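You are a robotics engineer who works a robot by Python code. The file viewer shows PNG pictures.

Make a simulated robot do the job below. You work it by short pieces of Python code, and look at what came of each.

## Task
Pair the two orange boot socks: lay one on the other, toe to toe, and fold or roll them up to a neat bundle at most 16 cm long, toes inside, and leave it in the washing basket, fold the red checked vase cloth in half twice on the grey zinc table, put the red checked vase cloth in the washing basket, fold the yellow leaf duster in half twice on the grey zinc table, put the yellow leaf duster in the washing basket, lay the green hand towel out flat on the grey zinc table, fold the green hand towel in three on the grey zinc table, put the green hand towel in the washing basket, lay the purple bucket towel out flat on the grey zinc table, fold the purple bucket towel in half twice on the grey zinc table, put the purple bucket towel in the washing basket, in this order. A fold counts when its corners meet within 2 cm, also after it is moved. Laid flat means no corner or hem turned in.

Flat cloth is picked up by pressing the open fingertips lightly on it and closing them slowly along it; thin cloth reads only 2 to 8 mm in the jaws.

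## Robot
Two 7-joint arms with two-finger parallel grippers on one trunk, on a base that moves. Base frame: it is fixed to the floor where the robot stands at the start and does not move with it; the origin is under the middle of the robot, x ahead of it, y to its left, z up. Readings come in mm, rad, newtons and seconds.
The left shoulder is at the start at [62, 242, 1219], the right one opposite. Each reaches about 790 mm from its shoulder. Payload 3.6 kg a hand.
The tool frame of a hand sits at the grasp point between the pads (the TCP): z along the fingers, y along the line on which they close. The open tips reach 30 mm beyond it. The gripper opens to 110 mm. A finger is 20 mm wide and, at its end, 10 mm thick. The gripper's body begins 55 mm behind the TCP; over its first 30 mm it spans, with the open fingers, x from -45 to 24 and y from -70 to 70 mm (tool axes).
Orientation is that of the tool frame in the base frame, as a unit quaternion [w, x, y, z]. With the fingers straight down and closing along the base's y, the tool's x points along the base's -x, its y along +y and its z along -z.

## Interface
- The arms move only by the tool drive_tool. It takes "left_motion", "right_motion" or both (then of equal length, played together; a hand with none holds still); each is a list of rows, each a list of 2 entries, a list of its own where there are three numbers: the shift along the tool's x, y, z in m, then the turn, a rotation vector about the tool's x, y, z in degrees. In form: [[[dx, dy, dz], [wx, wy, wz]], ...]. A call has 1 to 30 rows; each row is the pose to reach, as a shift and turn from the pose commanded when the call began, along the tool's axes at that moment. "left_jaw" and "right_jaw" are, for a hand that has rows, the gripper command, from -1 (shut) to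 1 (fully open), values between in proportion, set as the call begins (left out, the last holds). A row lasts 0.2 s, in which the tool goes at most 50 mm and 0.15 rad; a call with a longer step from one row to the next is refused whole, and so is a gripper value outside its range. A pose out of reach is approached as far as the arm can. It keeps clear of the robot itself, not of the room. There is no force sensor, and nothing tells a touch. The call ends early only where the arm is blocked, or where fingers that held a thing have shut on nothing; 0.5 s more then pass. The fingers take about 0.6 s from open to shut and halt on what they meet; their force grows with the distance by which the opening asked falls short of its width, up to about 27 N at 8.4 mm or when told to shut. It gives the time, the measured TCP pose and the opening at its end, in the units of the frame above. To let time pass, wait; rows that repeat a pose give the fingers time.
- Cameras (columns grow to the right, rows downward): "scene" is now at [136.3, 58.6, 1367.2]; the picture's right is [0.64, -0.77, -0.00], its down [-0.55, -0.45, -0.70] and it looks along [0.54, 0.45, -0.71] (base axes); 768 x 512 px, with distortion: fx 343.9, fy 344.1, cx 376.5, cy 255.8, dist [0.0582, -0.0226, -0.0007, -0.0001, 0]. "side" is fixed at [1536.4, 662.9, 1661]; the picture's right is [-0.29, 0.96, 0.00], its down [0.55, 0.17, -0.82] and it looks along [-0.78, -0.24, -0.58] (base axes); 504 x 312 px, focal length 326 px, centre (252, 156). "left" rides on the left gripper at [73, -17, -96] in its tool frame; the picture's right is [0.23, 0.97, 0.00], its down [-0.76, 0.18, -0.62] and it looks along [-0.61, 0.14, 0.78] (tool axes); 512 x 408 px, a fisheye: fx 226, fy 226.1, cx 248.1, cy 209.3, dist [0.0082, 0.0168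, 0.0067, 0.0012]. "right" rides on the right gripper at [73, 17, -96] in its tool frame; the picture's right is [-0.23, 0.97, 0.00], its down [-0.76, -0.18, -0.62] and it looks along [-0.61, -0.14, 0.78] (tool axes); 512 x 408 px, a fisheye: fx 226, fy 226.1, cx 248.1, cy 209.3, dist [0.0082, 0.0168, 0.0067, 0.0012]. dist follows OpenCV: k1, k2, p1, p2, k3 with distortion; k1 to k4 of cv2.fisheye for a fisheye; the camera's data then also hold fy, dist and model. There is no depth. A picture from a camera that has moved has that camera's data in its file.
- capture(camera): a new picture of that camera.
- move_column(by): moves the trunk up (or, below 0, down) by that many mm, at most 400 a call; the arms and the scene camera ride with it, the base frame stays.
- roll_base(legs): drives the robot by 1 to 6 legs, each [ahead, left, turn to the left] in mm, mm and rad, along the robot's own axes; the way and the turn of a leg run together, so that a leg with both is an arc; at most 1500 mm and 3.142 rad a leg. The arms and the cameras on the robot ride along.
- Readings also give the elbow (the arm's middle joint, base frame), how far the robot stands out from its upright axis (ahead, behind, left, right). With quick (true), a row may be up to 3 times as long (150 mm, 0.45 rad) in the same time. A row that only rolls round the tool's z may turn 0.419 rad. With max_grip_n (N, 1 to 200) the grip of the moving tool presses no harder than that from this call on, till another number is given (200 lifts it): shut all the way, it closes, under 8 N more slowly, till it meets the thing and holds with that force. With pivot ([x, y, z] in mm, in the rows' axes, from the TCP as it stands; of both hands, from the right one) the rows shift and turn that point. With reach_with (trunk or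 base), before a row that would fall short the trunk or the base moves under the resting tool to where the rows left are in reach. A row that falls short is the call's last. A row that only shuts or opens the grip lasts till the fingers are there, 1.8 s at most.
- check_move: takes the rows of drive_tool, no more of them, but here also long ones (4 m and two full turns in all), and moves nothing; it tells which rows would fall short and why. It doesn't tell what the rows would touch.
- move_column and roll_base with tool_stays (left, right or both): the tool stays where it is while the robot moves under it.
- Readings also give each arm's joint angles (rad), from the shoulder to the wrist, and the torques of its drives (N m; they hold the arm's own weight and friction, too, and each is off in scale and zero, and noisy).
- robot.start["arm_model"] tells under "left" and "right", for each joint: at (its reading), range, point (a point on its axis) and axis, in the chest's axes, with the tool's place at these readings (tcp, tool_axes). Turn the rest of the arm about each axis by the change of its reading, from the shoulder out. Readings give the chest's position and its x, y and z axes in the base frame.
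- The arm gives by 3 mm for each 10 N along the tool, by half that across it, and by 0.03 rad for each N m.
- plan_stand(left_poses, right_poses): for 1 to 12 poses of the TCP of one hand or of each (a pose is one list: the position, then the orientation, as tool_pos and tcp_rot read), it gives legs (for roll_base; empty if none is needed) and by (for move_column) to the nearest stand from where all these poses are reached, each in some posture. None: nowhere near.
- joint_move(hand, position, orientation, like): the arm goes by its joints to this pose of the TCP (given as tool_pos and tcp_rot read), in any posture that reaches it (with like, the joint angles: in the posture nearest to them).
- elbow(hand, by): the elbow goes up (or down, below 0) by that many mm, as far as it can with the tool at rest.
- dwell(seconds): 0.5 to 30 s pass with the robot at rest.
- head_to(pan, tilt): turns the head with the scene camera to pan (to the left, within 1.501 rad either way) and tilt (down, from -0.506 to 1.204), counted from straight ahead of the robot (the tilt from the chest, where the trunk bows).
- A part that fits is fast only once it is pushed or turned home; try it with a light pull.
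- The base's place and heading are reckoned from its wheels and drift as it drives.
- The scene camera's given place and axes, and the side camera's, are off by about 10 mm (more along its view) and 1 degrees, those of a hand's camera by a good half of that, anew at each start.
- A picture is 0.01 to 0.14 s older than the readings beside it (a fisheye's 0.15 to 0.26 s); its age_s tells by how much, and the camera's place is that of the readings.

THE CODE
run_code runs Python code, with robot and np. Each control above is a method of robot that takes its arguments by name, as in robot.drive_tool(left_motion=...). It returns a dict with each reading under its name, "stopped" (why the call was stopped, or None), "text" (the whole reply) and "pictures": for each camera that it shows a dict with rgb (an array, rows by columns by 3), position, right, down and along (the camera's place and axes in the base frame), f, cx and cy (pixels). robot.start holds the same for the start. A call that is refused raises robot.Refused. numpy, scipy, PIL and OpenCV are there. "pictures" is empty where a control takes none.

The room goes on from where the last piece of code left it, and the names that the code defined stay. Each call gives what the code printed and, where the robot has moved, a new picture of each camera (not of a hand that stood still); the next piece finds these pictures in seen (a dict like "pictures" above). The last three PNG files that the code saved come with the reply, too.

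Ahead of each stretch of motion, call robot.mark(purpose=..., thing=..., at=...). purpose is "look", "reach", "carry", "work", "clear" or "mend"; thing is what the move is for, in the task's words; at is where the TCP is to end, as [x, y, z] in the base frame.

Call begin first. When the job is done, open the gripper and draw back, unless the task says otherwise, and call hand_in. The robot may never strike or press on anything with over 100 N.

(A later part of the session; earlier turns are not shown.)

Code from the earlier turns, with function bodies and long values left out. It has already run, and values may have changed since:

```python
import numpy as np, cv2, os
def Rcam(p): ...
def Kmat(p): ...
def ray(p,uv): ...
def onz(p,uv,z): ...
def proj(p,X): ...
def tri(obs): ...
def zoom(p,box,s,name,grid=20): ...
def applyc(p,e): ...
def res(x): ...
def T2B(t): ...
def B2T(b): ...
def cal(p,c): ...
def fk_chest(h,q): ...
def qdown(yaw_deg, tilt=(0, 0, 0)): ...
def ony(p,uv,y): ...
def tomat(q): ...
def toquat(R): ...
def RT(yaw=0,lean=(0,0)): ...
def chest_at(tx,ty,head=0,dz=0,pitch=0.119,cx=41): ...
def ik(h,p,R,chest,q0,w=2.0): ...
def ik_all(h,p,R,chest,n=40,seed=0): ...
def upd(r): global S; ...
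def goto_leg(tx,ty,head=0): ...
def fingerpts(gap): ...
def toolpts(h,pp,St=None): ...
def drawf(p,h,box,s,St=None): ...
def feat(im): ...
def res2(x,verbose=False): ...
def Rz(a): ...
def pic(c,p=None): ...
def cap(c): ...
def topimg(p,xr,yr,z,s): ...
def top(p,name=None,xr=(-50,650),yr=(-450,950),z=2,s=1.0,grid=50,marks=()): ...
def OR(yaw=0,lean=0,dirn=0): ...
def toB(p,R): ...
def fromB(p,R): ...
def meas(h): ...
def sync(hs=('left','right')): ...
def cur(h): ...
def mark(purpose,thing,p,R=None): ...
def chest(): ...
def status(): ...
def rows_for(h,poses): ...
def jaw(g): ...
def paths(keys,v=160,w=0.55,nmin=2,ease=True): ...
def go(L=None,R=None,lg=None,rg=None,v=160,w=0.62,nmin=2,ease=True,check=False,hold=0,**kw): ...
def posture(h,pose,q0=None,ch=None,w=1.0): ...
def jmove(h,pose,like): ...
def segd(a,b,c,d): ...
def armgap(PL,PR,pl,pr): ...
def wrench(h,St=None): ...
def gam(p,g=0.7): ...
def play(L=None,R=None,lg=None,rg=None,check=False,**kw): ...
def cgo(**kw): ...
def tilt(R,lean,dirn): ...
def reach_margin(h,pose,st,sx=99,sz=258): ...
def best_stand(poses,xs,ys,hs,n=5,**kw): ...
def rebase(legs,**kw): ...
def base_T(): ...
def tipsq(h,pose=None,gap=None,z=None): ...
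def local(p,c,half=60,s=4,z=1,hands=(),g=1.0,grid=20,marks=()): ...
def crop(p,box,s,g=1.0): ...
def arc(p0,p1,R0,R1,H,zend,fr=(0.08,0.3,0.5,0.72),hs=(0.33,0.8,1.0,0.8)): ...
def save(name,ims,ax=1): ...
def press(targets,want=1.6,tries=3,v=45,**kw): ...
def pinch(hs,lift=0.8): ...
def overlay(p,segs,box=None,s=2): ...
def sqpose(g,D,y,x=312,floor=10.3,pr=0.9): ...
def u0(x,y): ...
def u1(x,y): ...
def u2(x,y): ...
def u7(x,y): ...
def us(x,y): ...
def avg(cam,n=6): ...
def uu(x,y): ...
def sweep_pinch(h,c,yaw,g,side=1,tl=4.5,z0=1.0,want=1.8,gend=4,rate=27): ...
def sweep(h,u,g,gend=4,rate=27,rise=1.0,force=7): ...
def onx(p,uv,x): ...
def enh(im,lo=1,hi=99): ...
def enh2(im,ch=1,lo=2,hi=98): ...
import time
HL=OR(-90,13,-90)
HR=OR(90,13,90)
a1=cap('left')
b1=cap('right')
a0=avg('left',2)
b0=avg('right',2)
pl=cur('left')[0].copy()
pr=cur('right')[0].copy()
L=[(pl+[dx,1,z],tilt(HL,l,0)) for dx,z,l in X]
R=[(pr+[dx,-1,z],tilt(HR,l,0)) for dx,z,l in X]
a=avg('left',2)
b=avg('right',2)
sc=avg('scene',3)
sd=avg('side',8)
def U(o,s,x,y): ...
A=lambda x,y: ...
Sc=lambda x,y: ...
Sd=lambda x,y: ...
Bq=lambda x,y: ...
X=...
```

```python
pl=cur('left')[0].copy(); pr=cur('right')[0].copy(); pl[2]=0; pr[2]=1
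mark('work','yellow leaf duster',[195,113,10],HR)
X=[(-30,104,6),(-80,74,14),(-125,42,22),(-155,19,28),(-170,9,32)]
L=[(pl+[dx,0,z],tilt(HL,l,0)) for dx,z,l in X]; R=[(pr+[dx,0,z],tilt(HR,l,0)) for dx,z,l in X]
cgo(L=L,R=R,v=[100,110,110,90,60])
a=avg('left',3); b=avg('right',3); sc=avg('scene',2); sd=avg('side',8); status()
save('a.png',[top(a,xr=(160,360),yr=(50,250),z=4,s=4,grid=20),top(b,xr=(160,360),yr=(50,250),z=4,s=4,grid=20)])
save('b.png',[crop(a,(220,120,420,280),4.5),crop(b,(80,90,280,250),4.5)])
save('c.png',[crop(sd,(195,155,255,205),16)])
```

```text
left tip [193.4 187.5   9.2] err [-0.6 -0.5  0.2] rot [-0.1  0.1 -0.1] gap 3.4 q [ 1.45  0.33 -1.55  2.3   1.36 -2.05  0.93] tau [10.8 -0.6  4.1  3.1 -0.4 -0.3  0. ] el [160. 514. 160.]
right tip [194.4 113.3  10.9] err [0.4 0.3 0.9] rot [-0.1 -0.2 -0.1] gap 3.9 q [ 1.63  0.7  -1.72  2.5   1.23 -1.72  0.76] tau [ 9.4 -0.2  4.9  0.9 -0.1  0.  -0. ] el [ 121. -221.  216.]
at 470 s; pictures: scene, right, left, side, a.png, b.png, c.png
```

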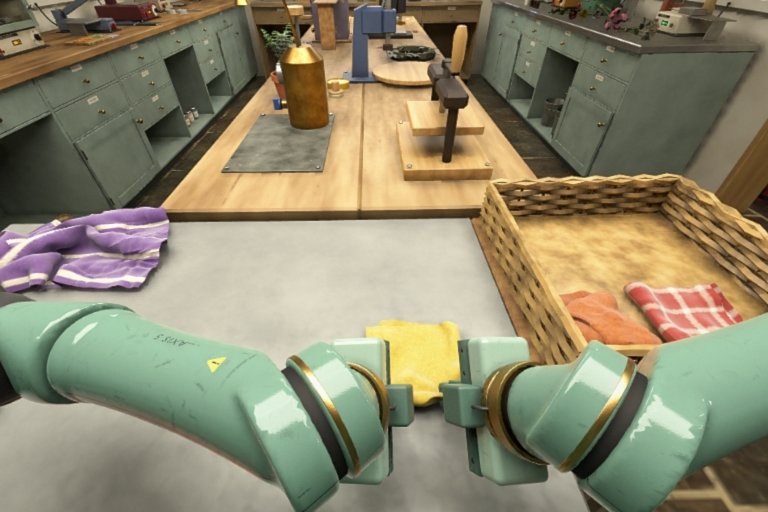

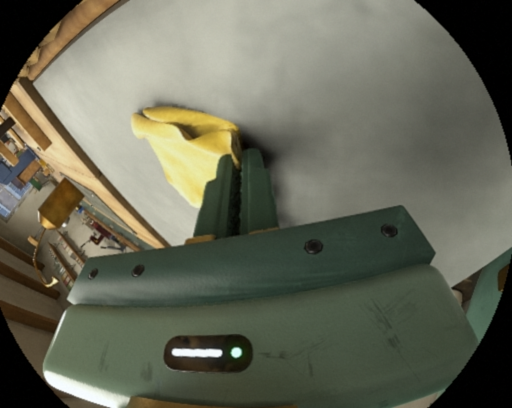

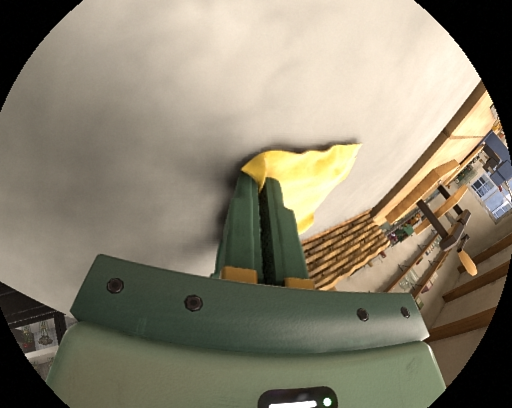

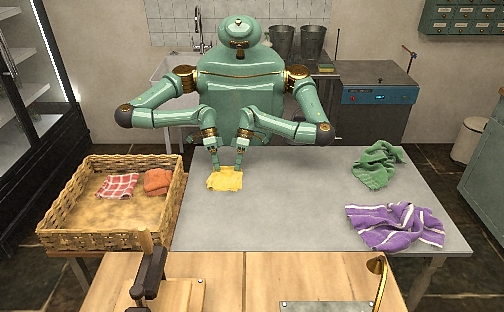

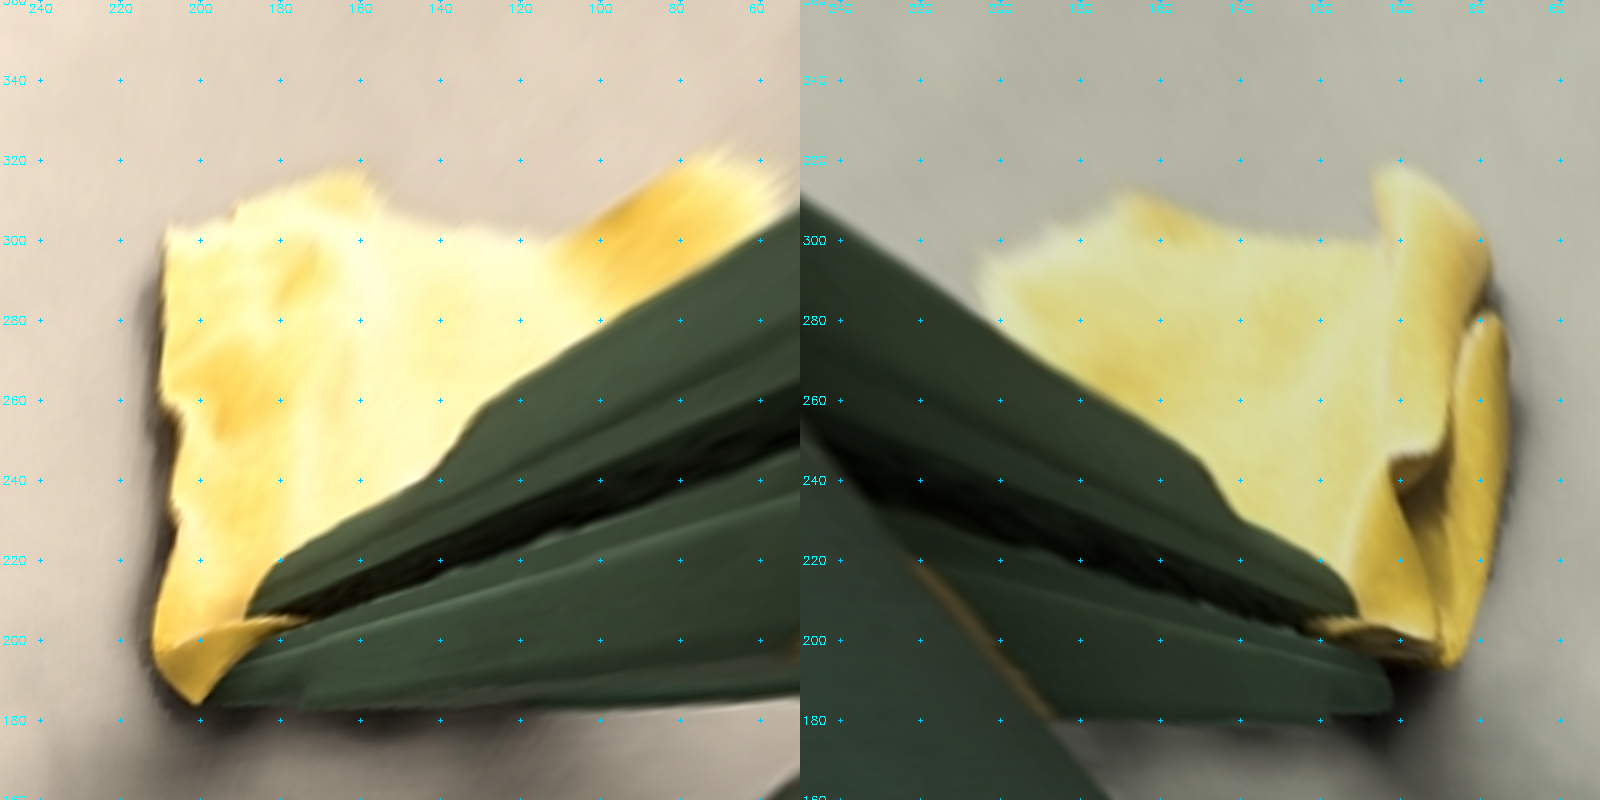

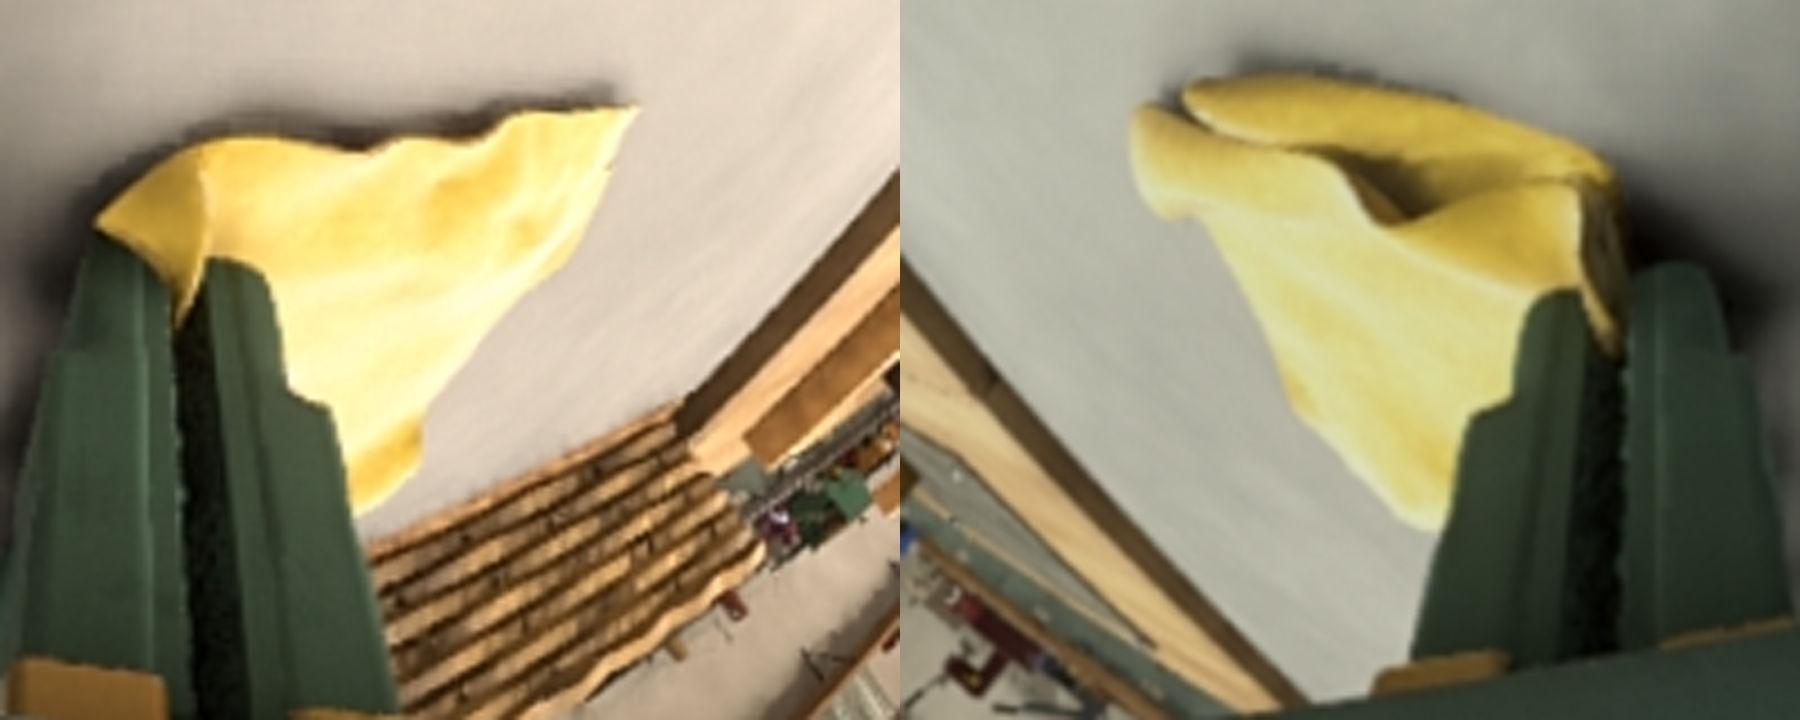

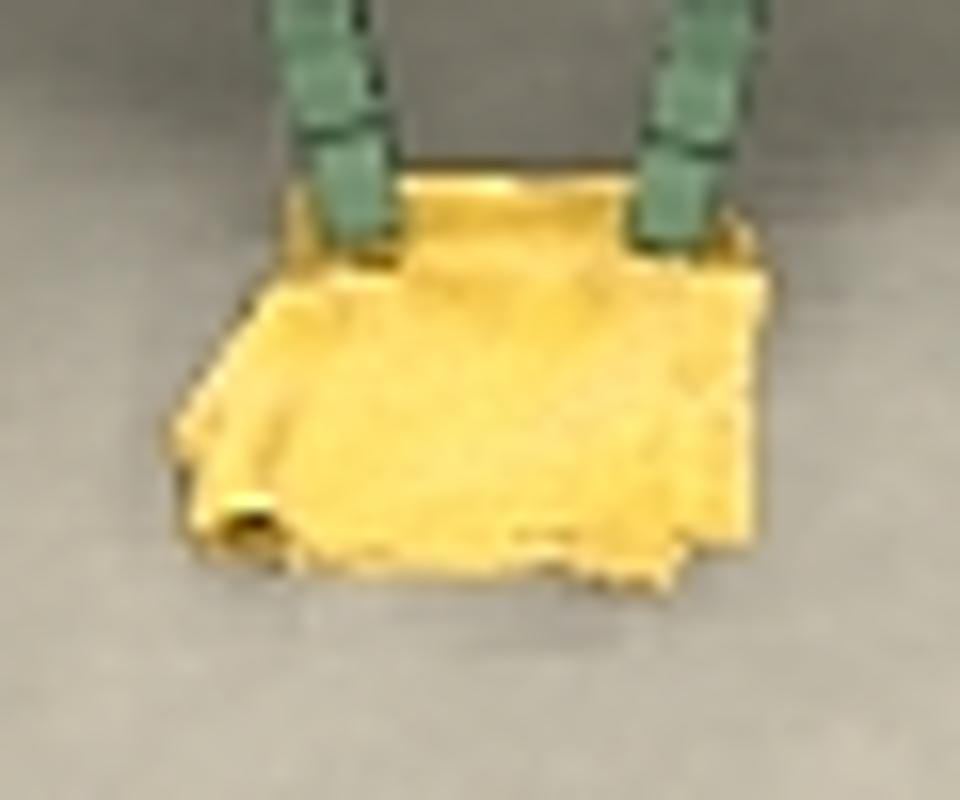

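```python
p0,R0=cur('right')
TP=OR(180)
mark('mend','yellow leaf duster',[294,95,30],TP)
play(R=[(p0+[-1,0,3],R0)],rg=24,max_grip_n=200)
cgo(R=[(p0+[-14,-5,30],tilt(HR,26,0)),([235,88,58],OR(115,12,45)),([290,92,56],OR(165)),([296,94,36],TP)],rg=None,v=[90,150,150,90],w=0.7)
play(R=[cur('right')],rg=46)
a=avg('left',3); b=avg('right',3); sc=avg('scene',3); status()
save('a.png',[top(sc,xr=(160,360),yr=(50,250),z=4,s=4,grid=20),top(b,xr=(160,360),yr=(50,250),z=4,s=4,grid=20)])
save('b.png',[crop(b,(90,100,310,260),6)])
```

```text
check (15 rows): right hand would fall short: row 2 (row 2: joint 4 at its end (1 is at the shoulder); short by 18.0 mm and 0.052 rad; another posture of the arm reaches the last pose; with reach_with the robot looks for a place from which the rows are in reach)
Traceback (most recent call last):
  File "code177", line 5, in <module>
    cgo(R=[(p0+[-14,-5,30],tilt(HR,26,0)),([235,88,58],OR(115,12,45)),([290,92,56],OR(165)),([296,94,36],TP)],rg=None,v=[90,150,150,90],w=0.7)
    ~~~^^^^^^^^^^^^^^^^^^^^^^^^^^^^^^^^^^^^^^^^^^^^^^^^^^^^^^^^^^^^^^^^^^^^^^^^^^^^^^^^^^^^^^^^^^^^^^^^^^^^^^^^^^^^^^^^^^^^^^^^^^^^^^^^^^^^^^^
  File "code28", line 29, in cgo
    if 'every row' not in t: raise RuntimeError('would fall short')
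                             ^^^^^^^^^^^^^^^^^^^^^^^^^^^^^^^^^^^^^^
RuntimeError: would fall short
at 471 s; pictures: scene, right, side
```

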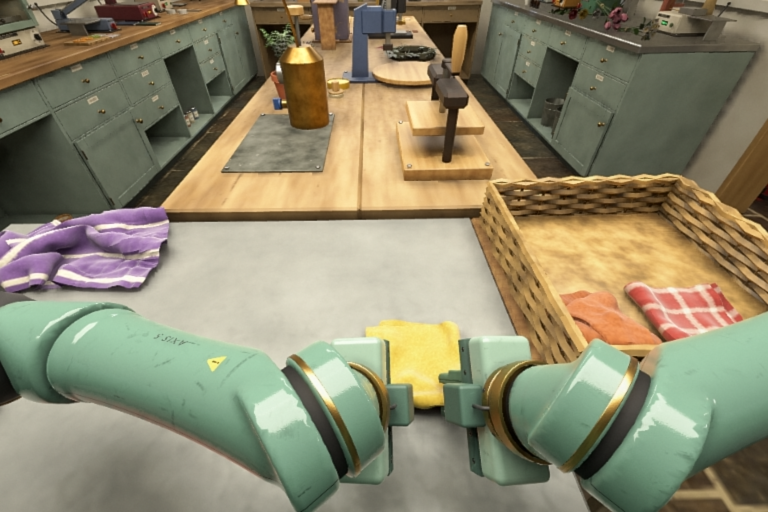

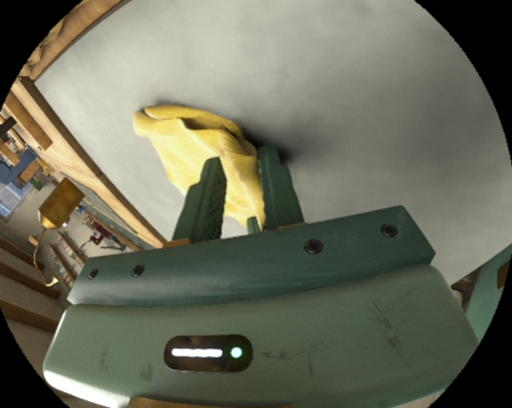

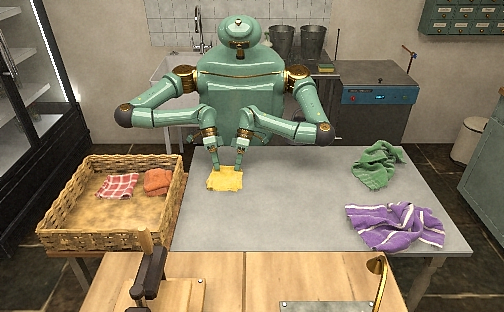

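```python
cgo(R=[(p0+[-3,-2,18],tilt(HR,25,0)),(p0+[-2,-4,38],tilt(HR,16,0)),([240,88,58],OR(118,10,55)),([290,92,56],OR(165)),([296,94,36],TP)],rg=40,v=[80,90,150,150,90],w=0.7)
a=avg('left',3); b=avg('right',3); sc=avg('scene',3); status()
save('a.png',[top(sc,xr=(160,360),yr=(50,250),z=4,s=4,grid=20),top(b,xr=(160,360),yr=(50,250),z=4,s=4,grid=20)])
save('b.png',[crop(b,(90,100,310,260),6)])
```

```text
left tip [193.7 187.6   9.4] err [-0.3 -0.4  0.4] rot [-0.   0.2  0.1] gap 3.4 q [ 1.45  0.33 -1.55  2.3   1.36 -2.05  0.93] tau [10.5  0.2  4.2  3.2 -0.5 -0.3  0. ] el [160. 514. 160.]
right tip [296.5  93.7  35.8] err [ 0.5 -0.3 -0.2] rot [-0.  -0.1  0.1] gap 40.6 q [ 1.68  0.47 -1.45  1.66  2.17 -2.03 -1.29] tau [14.6 -0.7  8.1 -0.2 -0.2  0.  -0. ] el [ 157. -159.  234.]
at 474 s; pictures: scene, right, side, a.png, b.png
```

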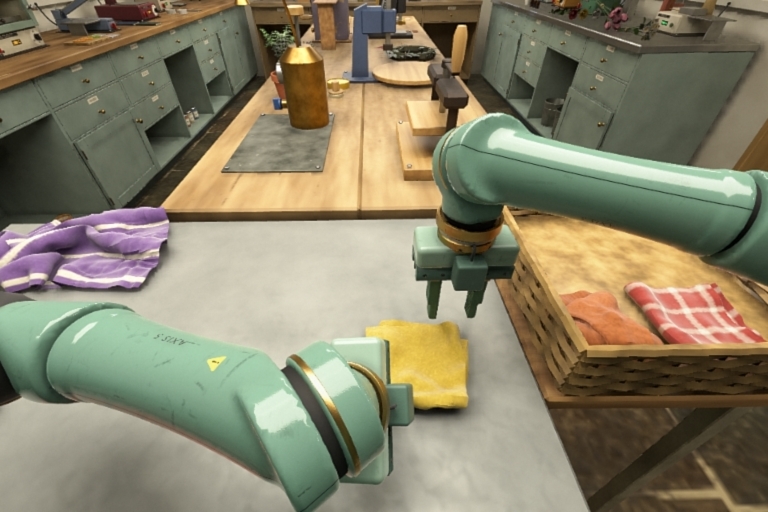

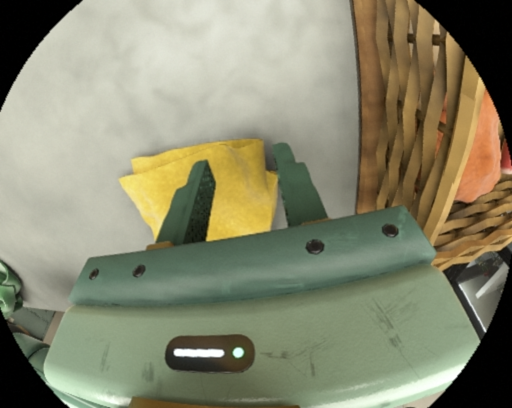

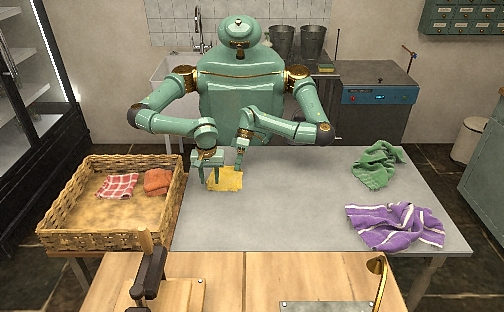

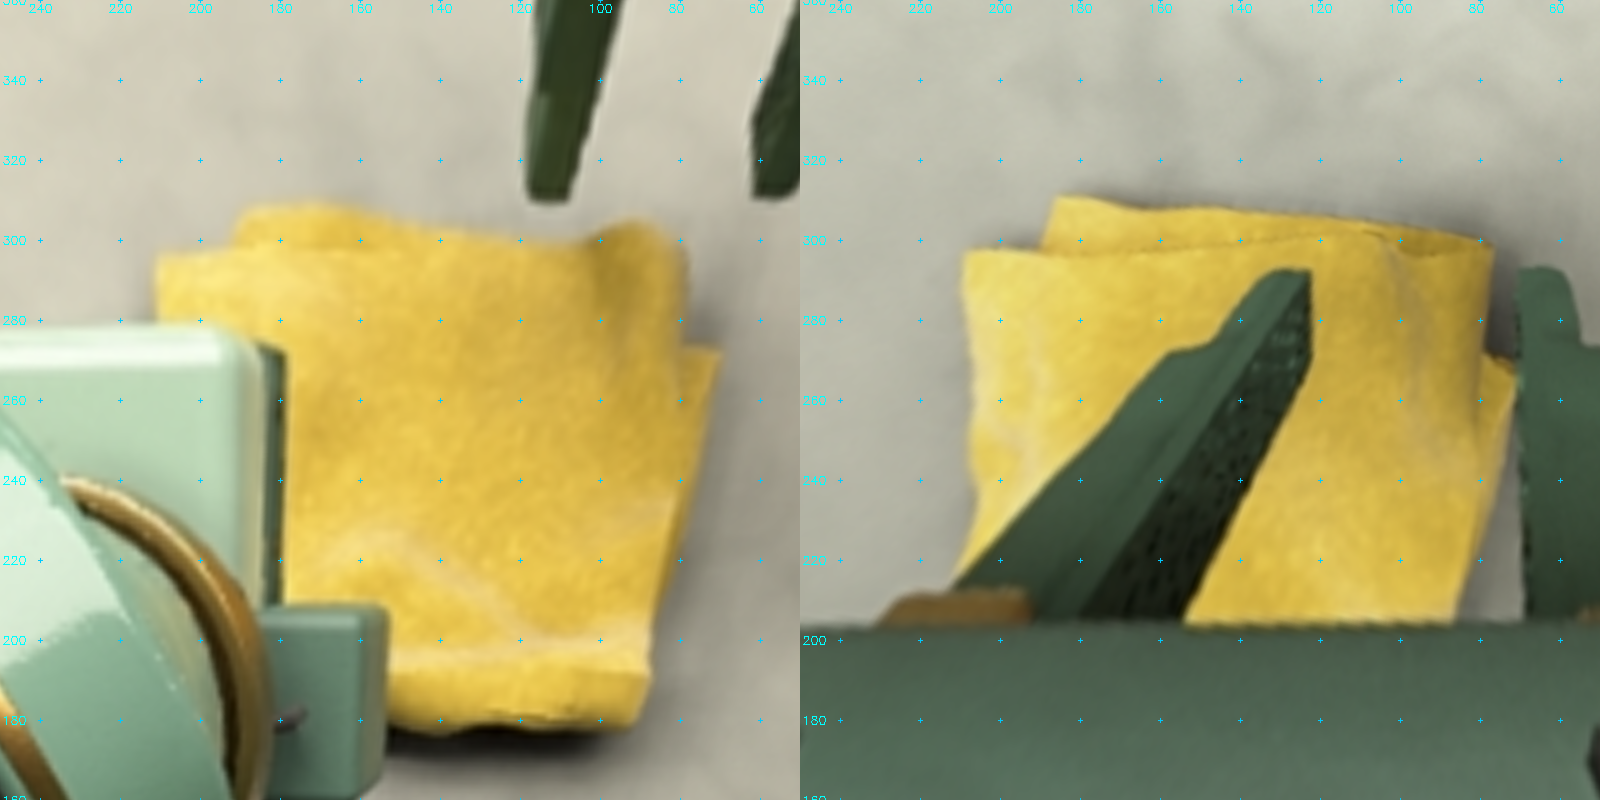

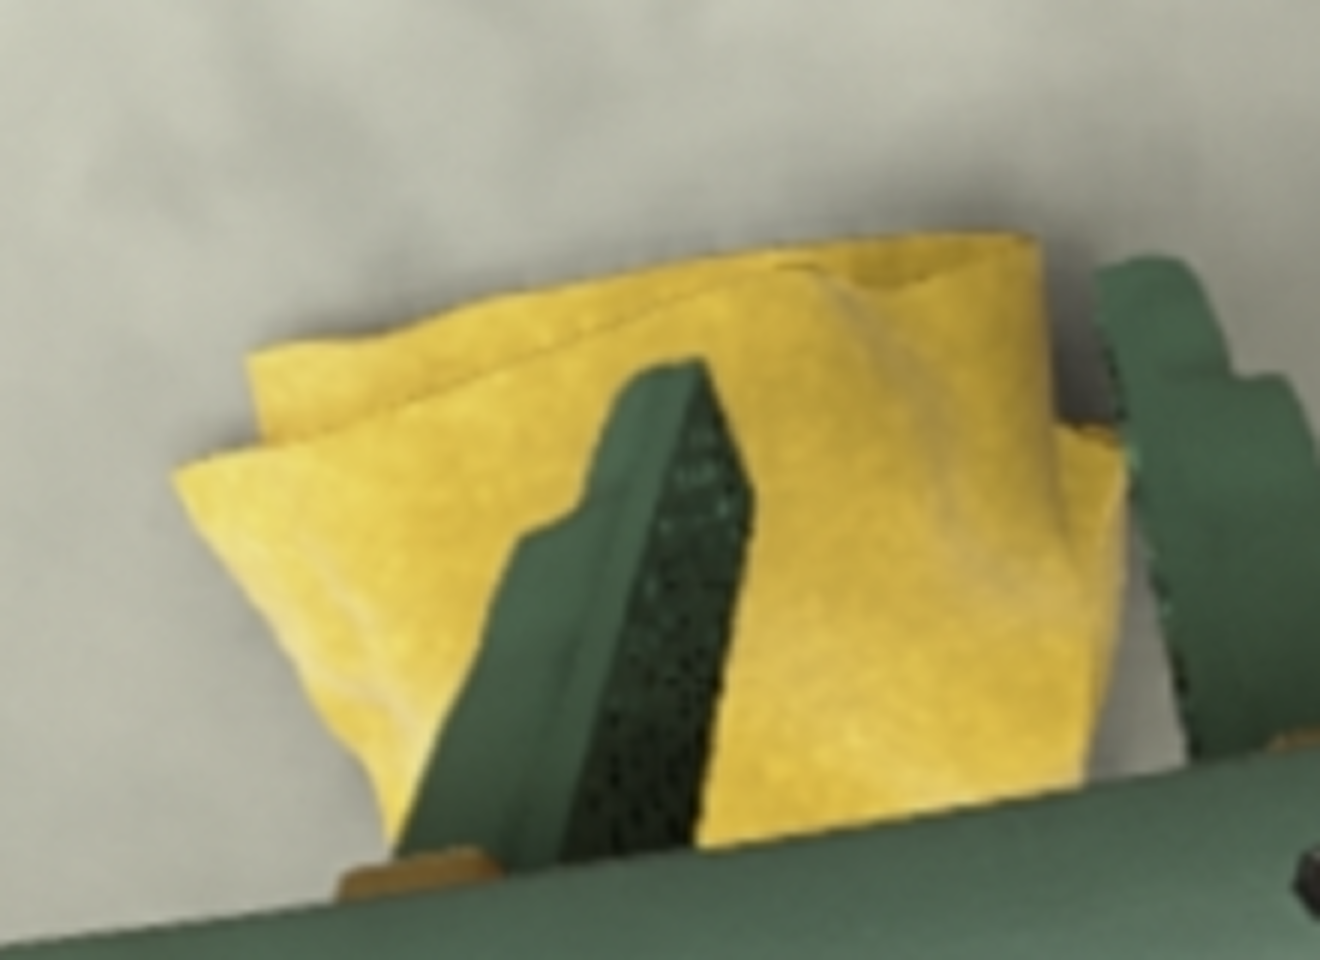

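```python
mark('mend','yellow leaf duster',[289,91,4],TP)
cgo(R=[([290,91.5,22],TP),([289,91,3.5],TP)],rg=36,v=[60,45])
b0=cap('right'); status()
play(R=[cur('right')],rg=16,max_grip_n=7)
b1=avg('right',2); s1=avg('scene',2); status()
save('a.png',[top(b0,xr=(220,340),yr=(50,230),z=4,s=4.5,grid=20),top(b1,xr=(220,340),yr=(50,230),z=4,s=4.5,grid=20)])
save('b.png',[top(s1,xr=(160,360),yr=(50,250),z=4,s=4,grid=20),crop(b1,(90,100,310,260),4)])
```

```text
left tip [193.7 187.7   9.4] err [-0.3 -0.3  0.4] rot [-0.   0.2  0.1] gap 3.4 q [ 1.45  0.33 -1.55  2.3   1.36 -2.05  0.93] tau [10.8 -0.7  4.4  3.2 -0.5 -0.2  0. ] el [160. 514. 160.]
right tip [289.   91.6   4.7] err [-0.   0.6  1.2] rot [-0.  -0.1  0.1] gap 35.6 q [ 1.61  0.49 -1.45  1.69  2.08 -1.99 -1.3 ] tau [13.1  0.3  7.   0.4 -0.3  0.  -0.1] el [ 153. -164.  214.]
left tip [193.7 187.6   9.4] err [-0.3 -0.4  0.4] rot [-0.   0.2  0.1] gap 3.4 q [ 1.45  0.33 -1.55  2.3   1.36 -2.05  0.93] tau [10.8 -0.4  4.3  3.2 -0.4 -0.3  0.1] el [160. 514. 160.]
right tip [288.7  91.3   4.6] err [-0.3  0.3  1.1] rot [ 0.3 -0.2 -0.1] gap 15.9 q [ 1.61  0.49 -1.45  1.7   2.08 -1.98 -1.3 ] tau [13.   0.8  6.3  0.1 -0.3 -0.2 -0.1] el [ 152. -165.  213.]
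at 477 s; pictures: scene, right, side, a.png, b.png
```

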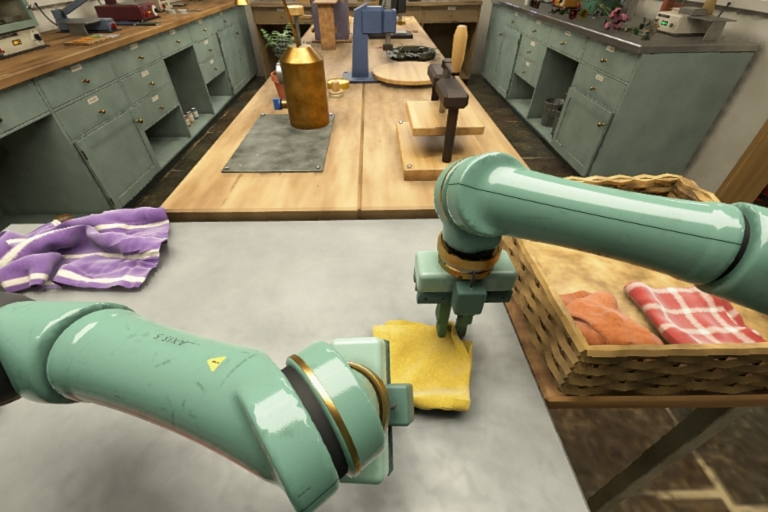

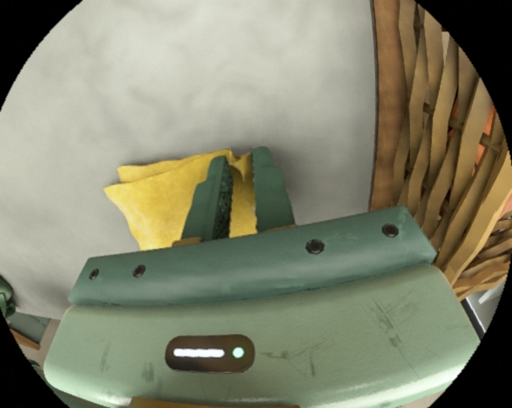

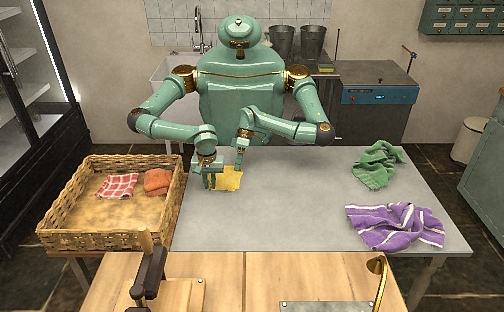

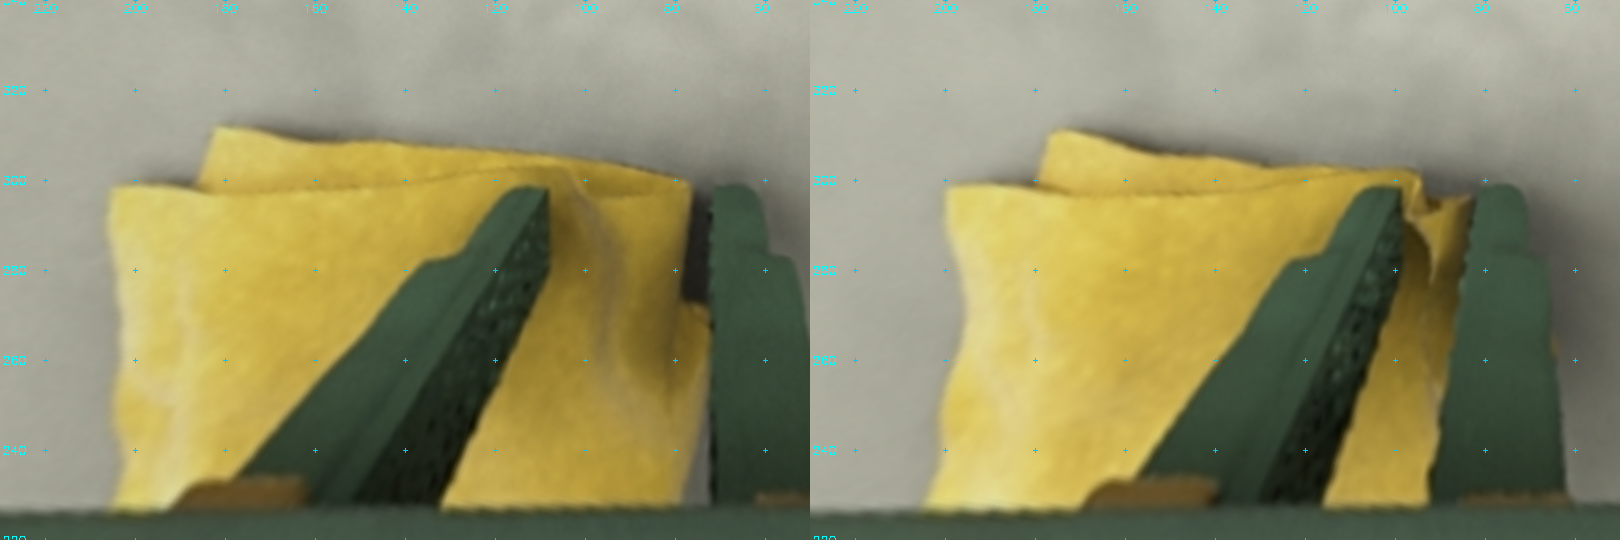

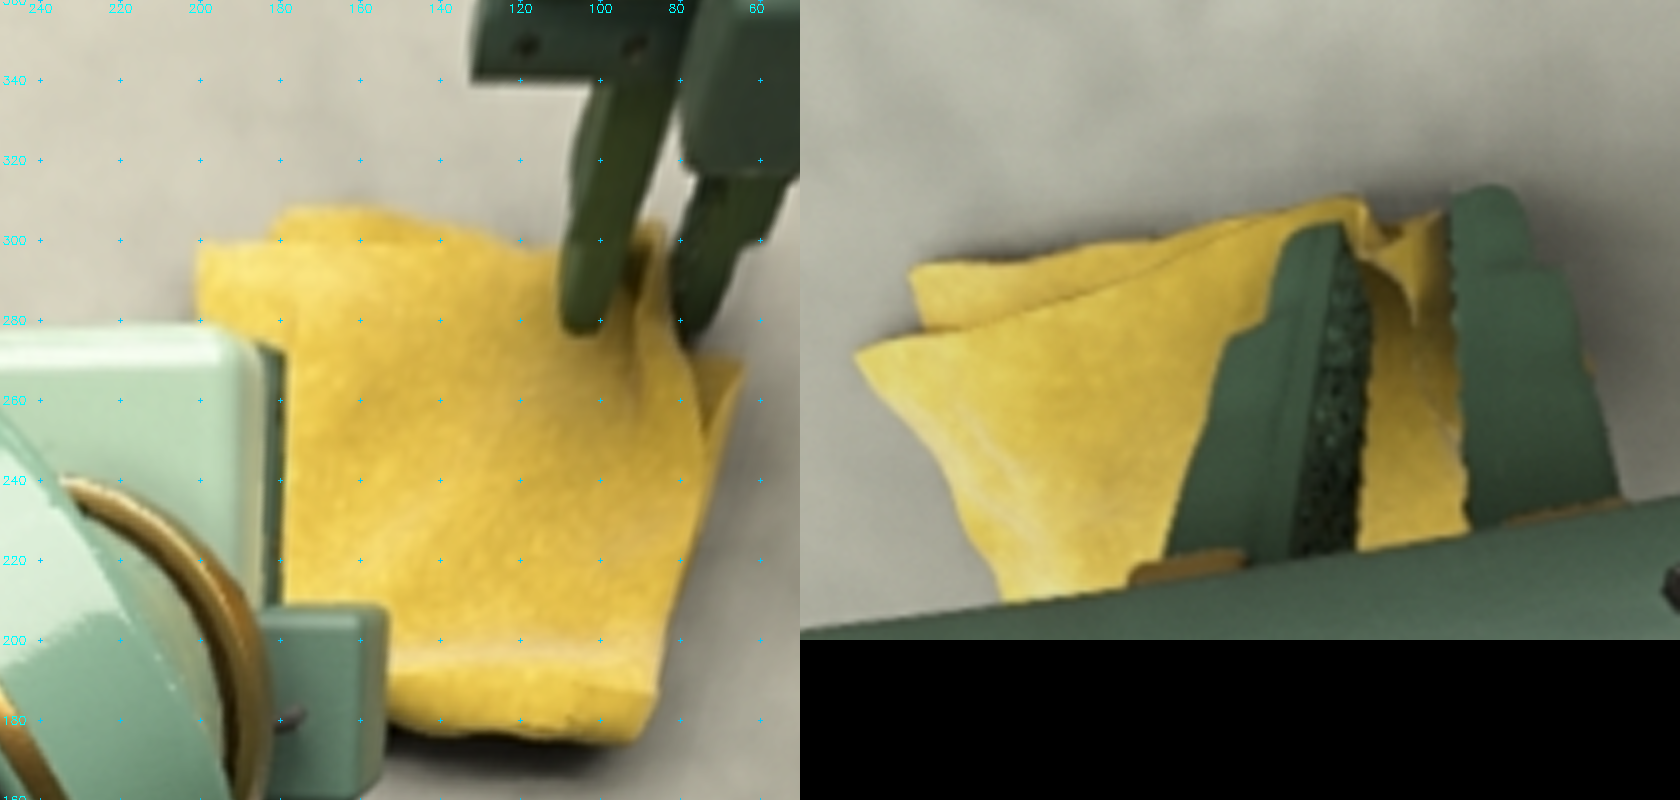

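```python
pinch(['right'])
mark('mend','yellow leaf duster',[268,84,26],TP)
cgo(R=[([287,91,18],TP),([276,88,28],OR(175)),([266,84,26],OR(170))],v=[50,50,50])
b1=avg('right',3); s1=avg('scene',2); a=avg('left',2); status()
save('a.png',[top(s1,xr=(160,360),yr=(30,230),z=4,s=4,grid=20),top(b1,xr=(160,360),yr=(30,230),z=2,s=4,grid=20)])
save('b.png',[crop(b1,(90,90,330,260),5)])
save('c.png',[crop(avg('side',6),(195,155,255,205),16)])
```

```text
gaps {'right': 2.6} {'right': 2.6}
left tip [193.7 187.6   9.3] err [-0.3 -0.4  0.3] rot [-0.1  0.2  0.1] gap 3.4 q [ 1.45  0.33 -1.55  2.3   1.36 -2.05  0.93] tau [11.  -0.2  4.2  2.8 -0.5 -0.3  0.1] el [160. 514. 160.]
right tip [265.7  84.2  26.4] err [-0.3  0.2  0.4] rot [-0.1  0.  -0.1] gap 2.6 q [ 1.7   0.54 -1.5   1.81  2.15 -1.98 -1.06] tau [13.9  0.   7.7 -0.1 -0.2  0.  -0.1] el [ 148. -180.  236.]
at 480 s; pictures: scene, right, side, a.png, b.png, c.png
```

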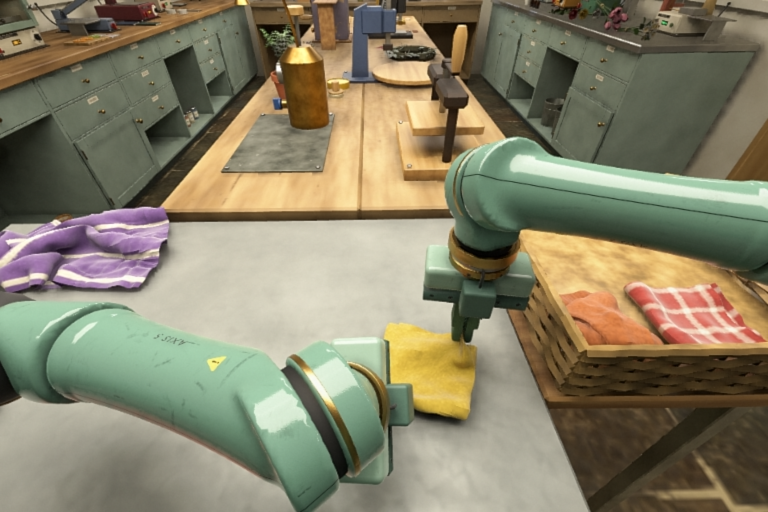

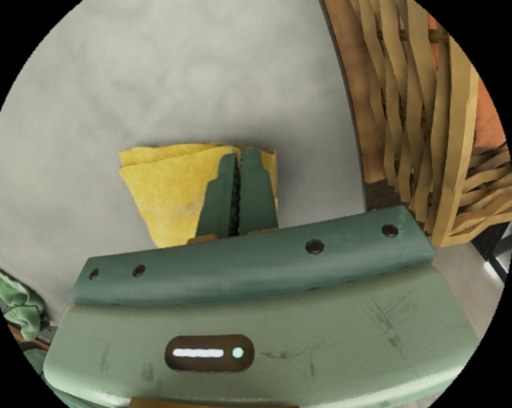

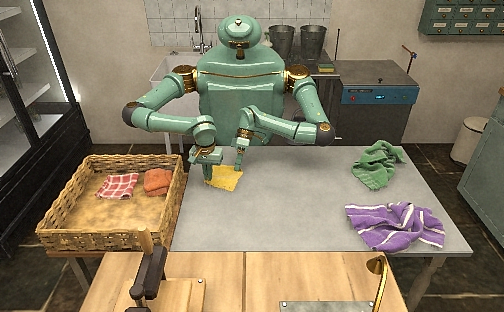

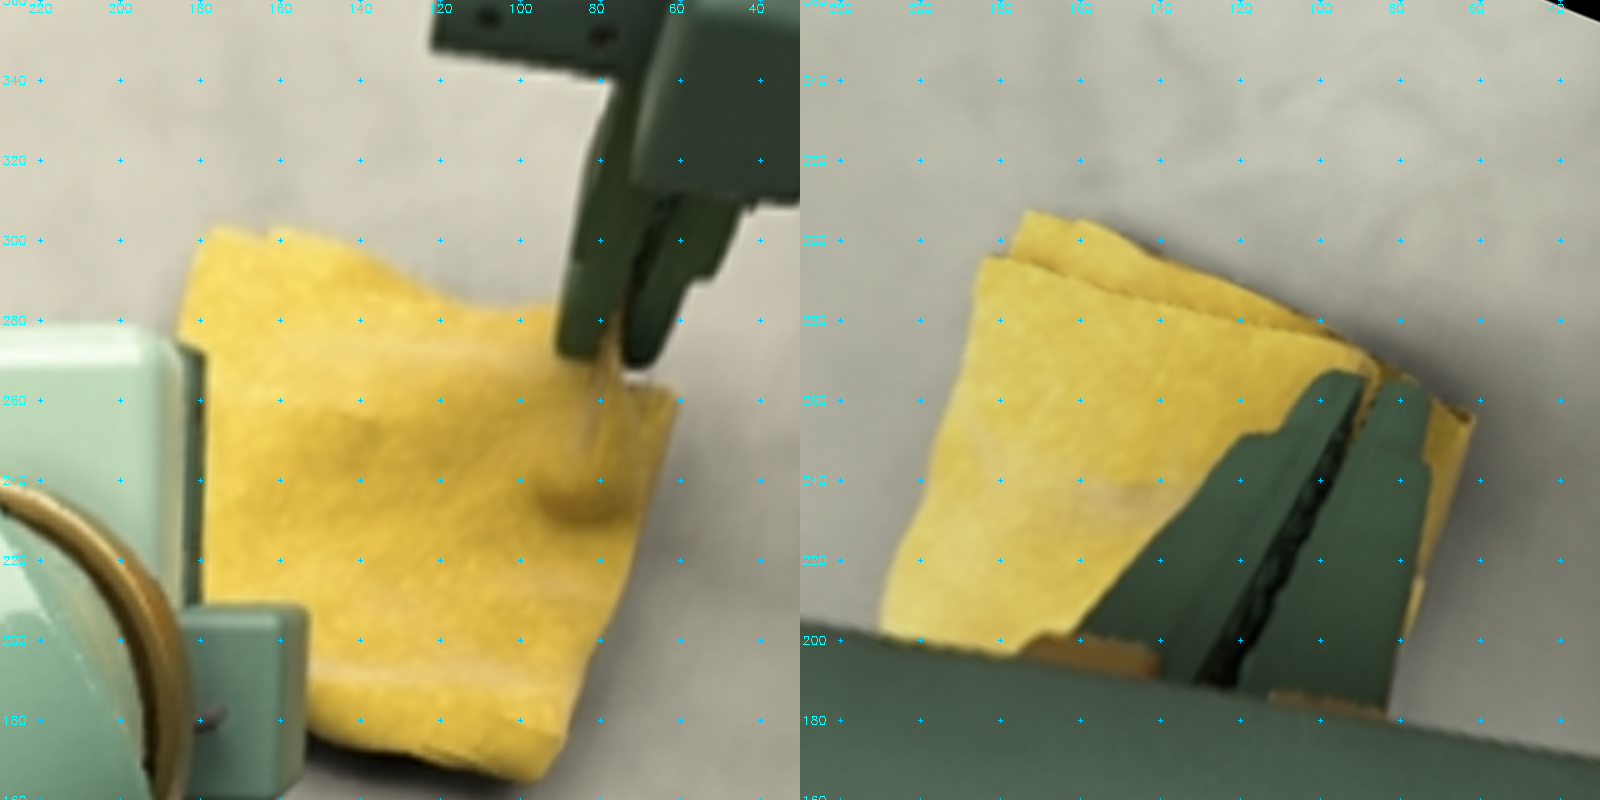

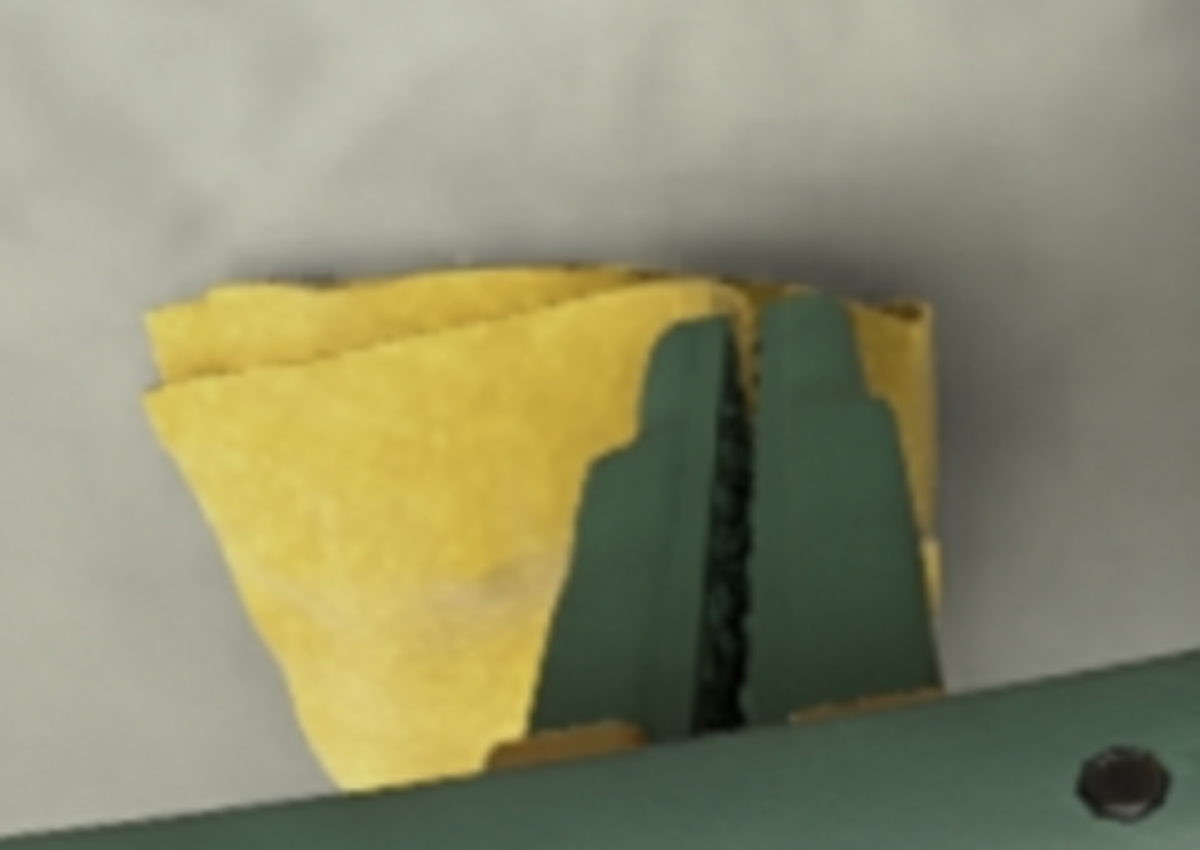

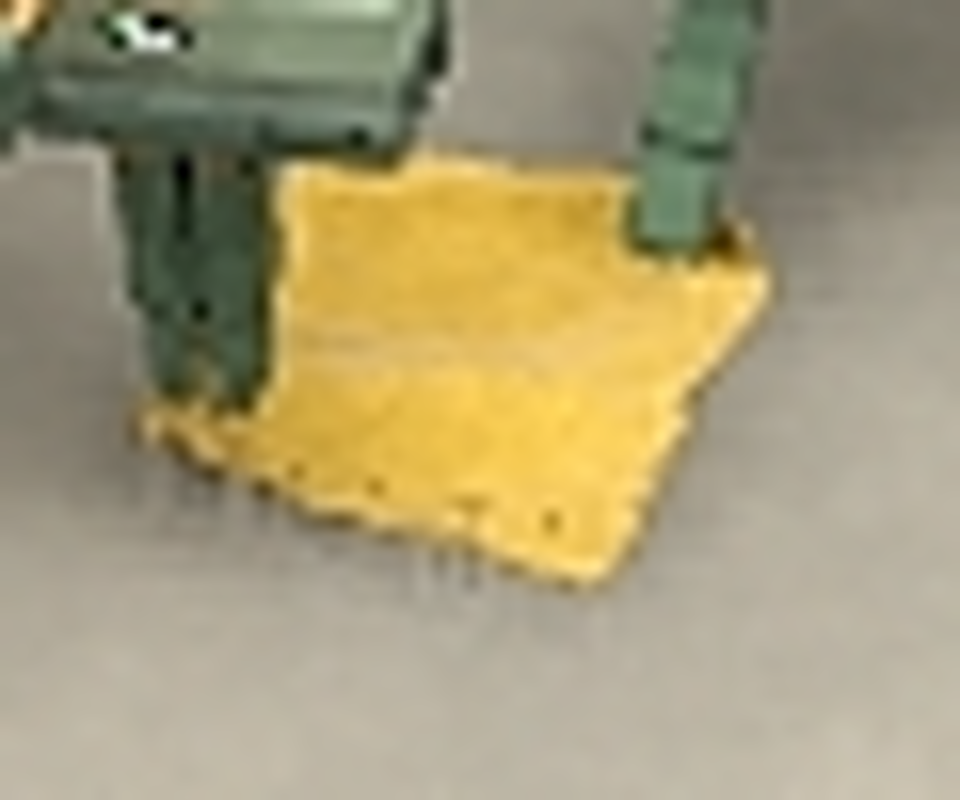

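```python
TQ=OR(166)
mark('mend','yellow leaf duster',[258,60,7],TQ)
cgo(R=[([260,81,18],TQ),([258,80,7.5],TQ)],v=[50,40])
b0=avg('right',2)
play(R=[cur('right')],rg=26,max_grip_n=200)
W=tilt(TQ,8,-104)
cgo(R=[([256,72,8],tilt(TQ,4,-104)),([253,58,8],W)],v=40)
b1=avg('right',2); status()
save('a.png',[top(b0,xr=(160,360),yr=(30,230),z=3,s=4,grid=20),top(b1,xr=(160,360),yr=(30,230),z=3,s=4,grid=20)])
save('b.png',[crop(b1,(60,90,330,260),5)])
```

```text
left tip [193.7 187.3   9.3] err [-0.3 -0.7  0.3] rot [-0.1  0.2 -0.1] gap 3.4 q [ 1.45  0.33 -1.55  2.3   1.36 -2.05  0.93] tau [10.7  0.4  4.1  3.1 -0.4 -0.3  0.1] el [160. 514. 160.]
right tip [253.1  58.5   8.8] err [0.1 0.5 0.8] rot [ 0.  -0.2  0. ] gap 25.7 q [ 1.73  0.54 -1.61  1.83  2.18 -2.04 -0.94] tau [13.6 -0.3  6.7 -0.7 -0.3 -0.3 -0. ] el [ 149. -180.  243.]
at 483 s; pictures: scene, right, side, a.png, b.png
```

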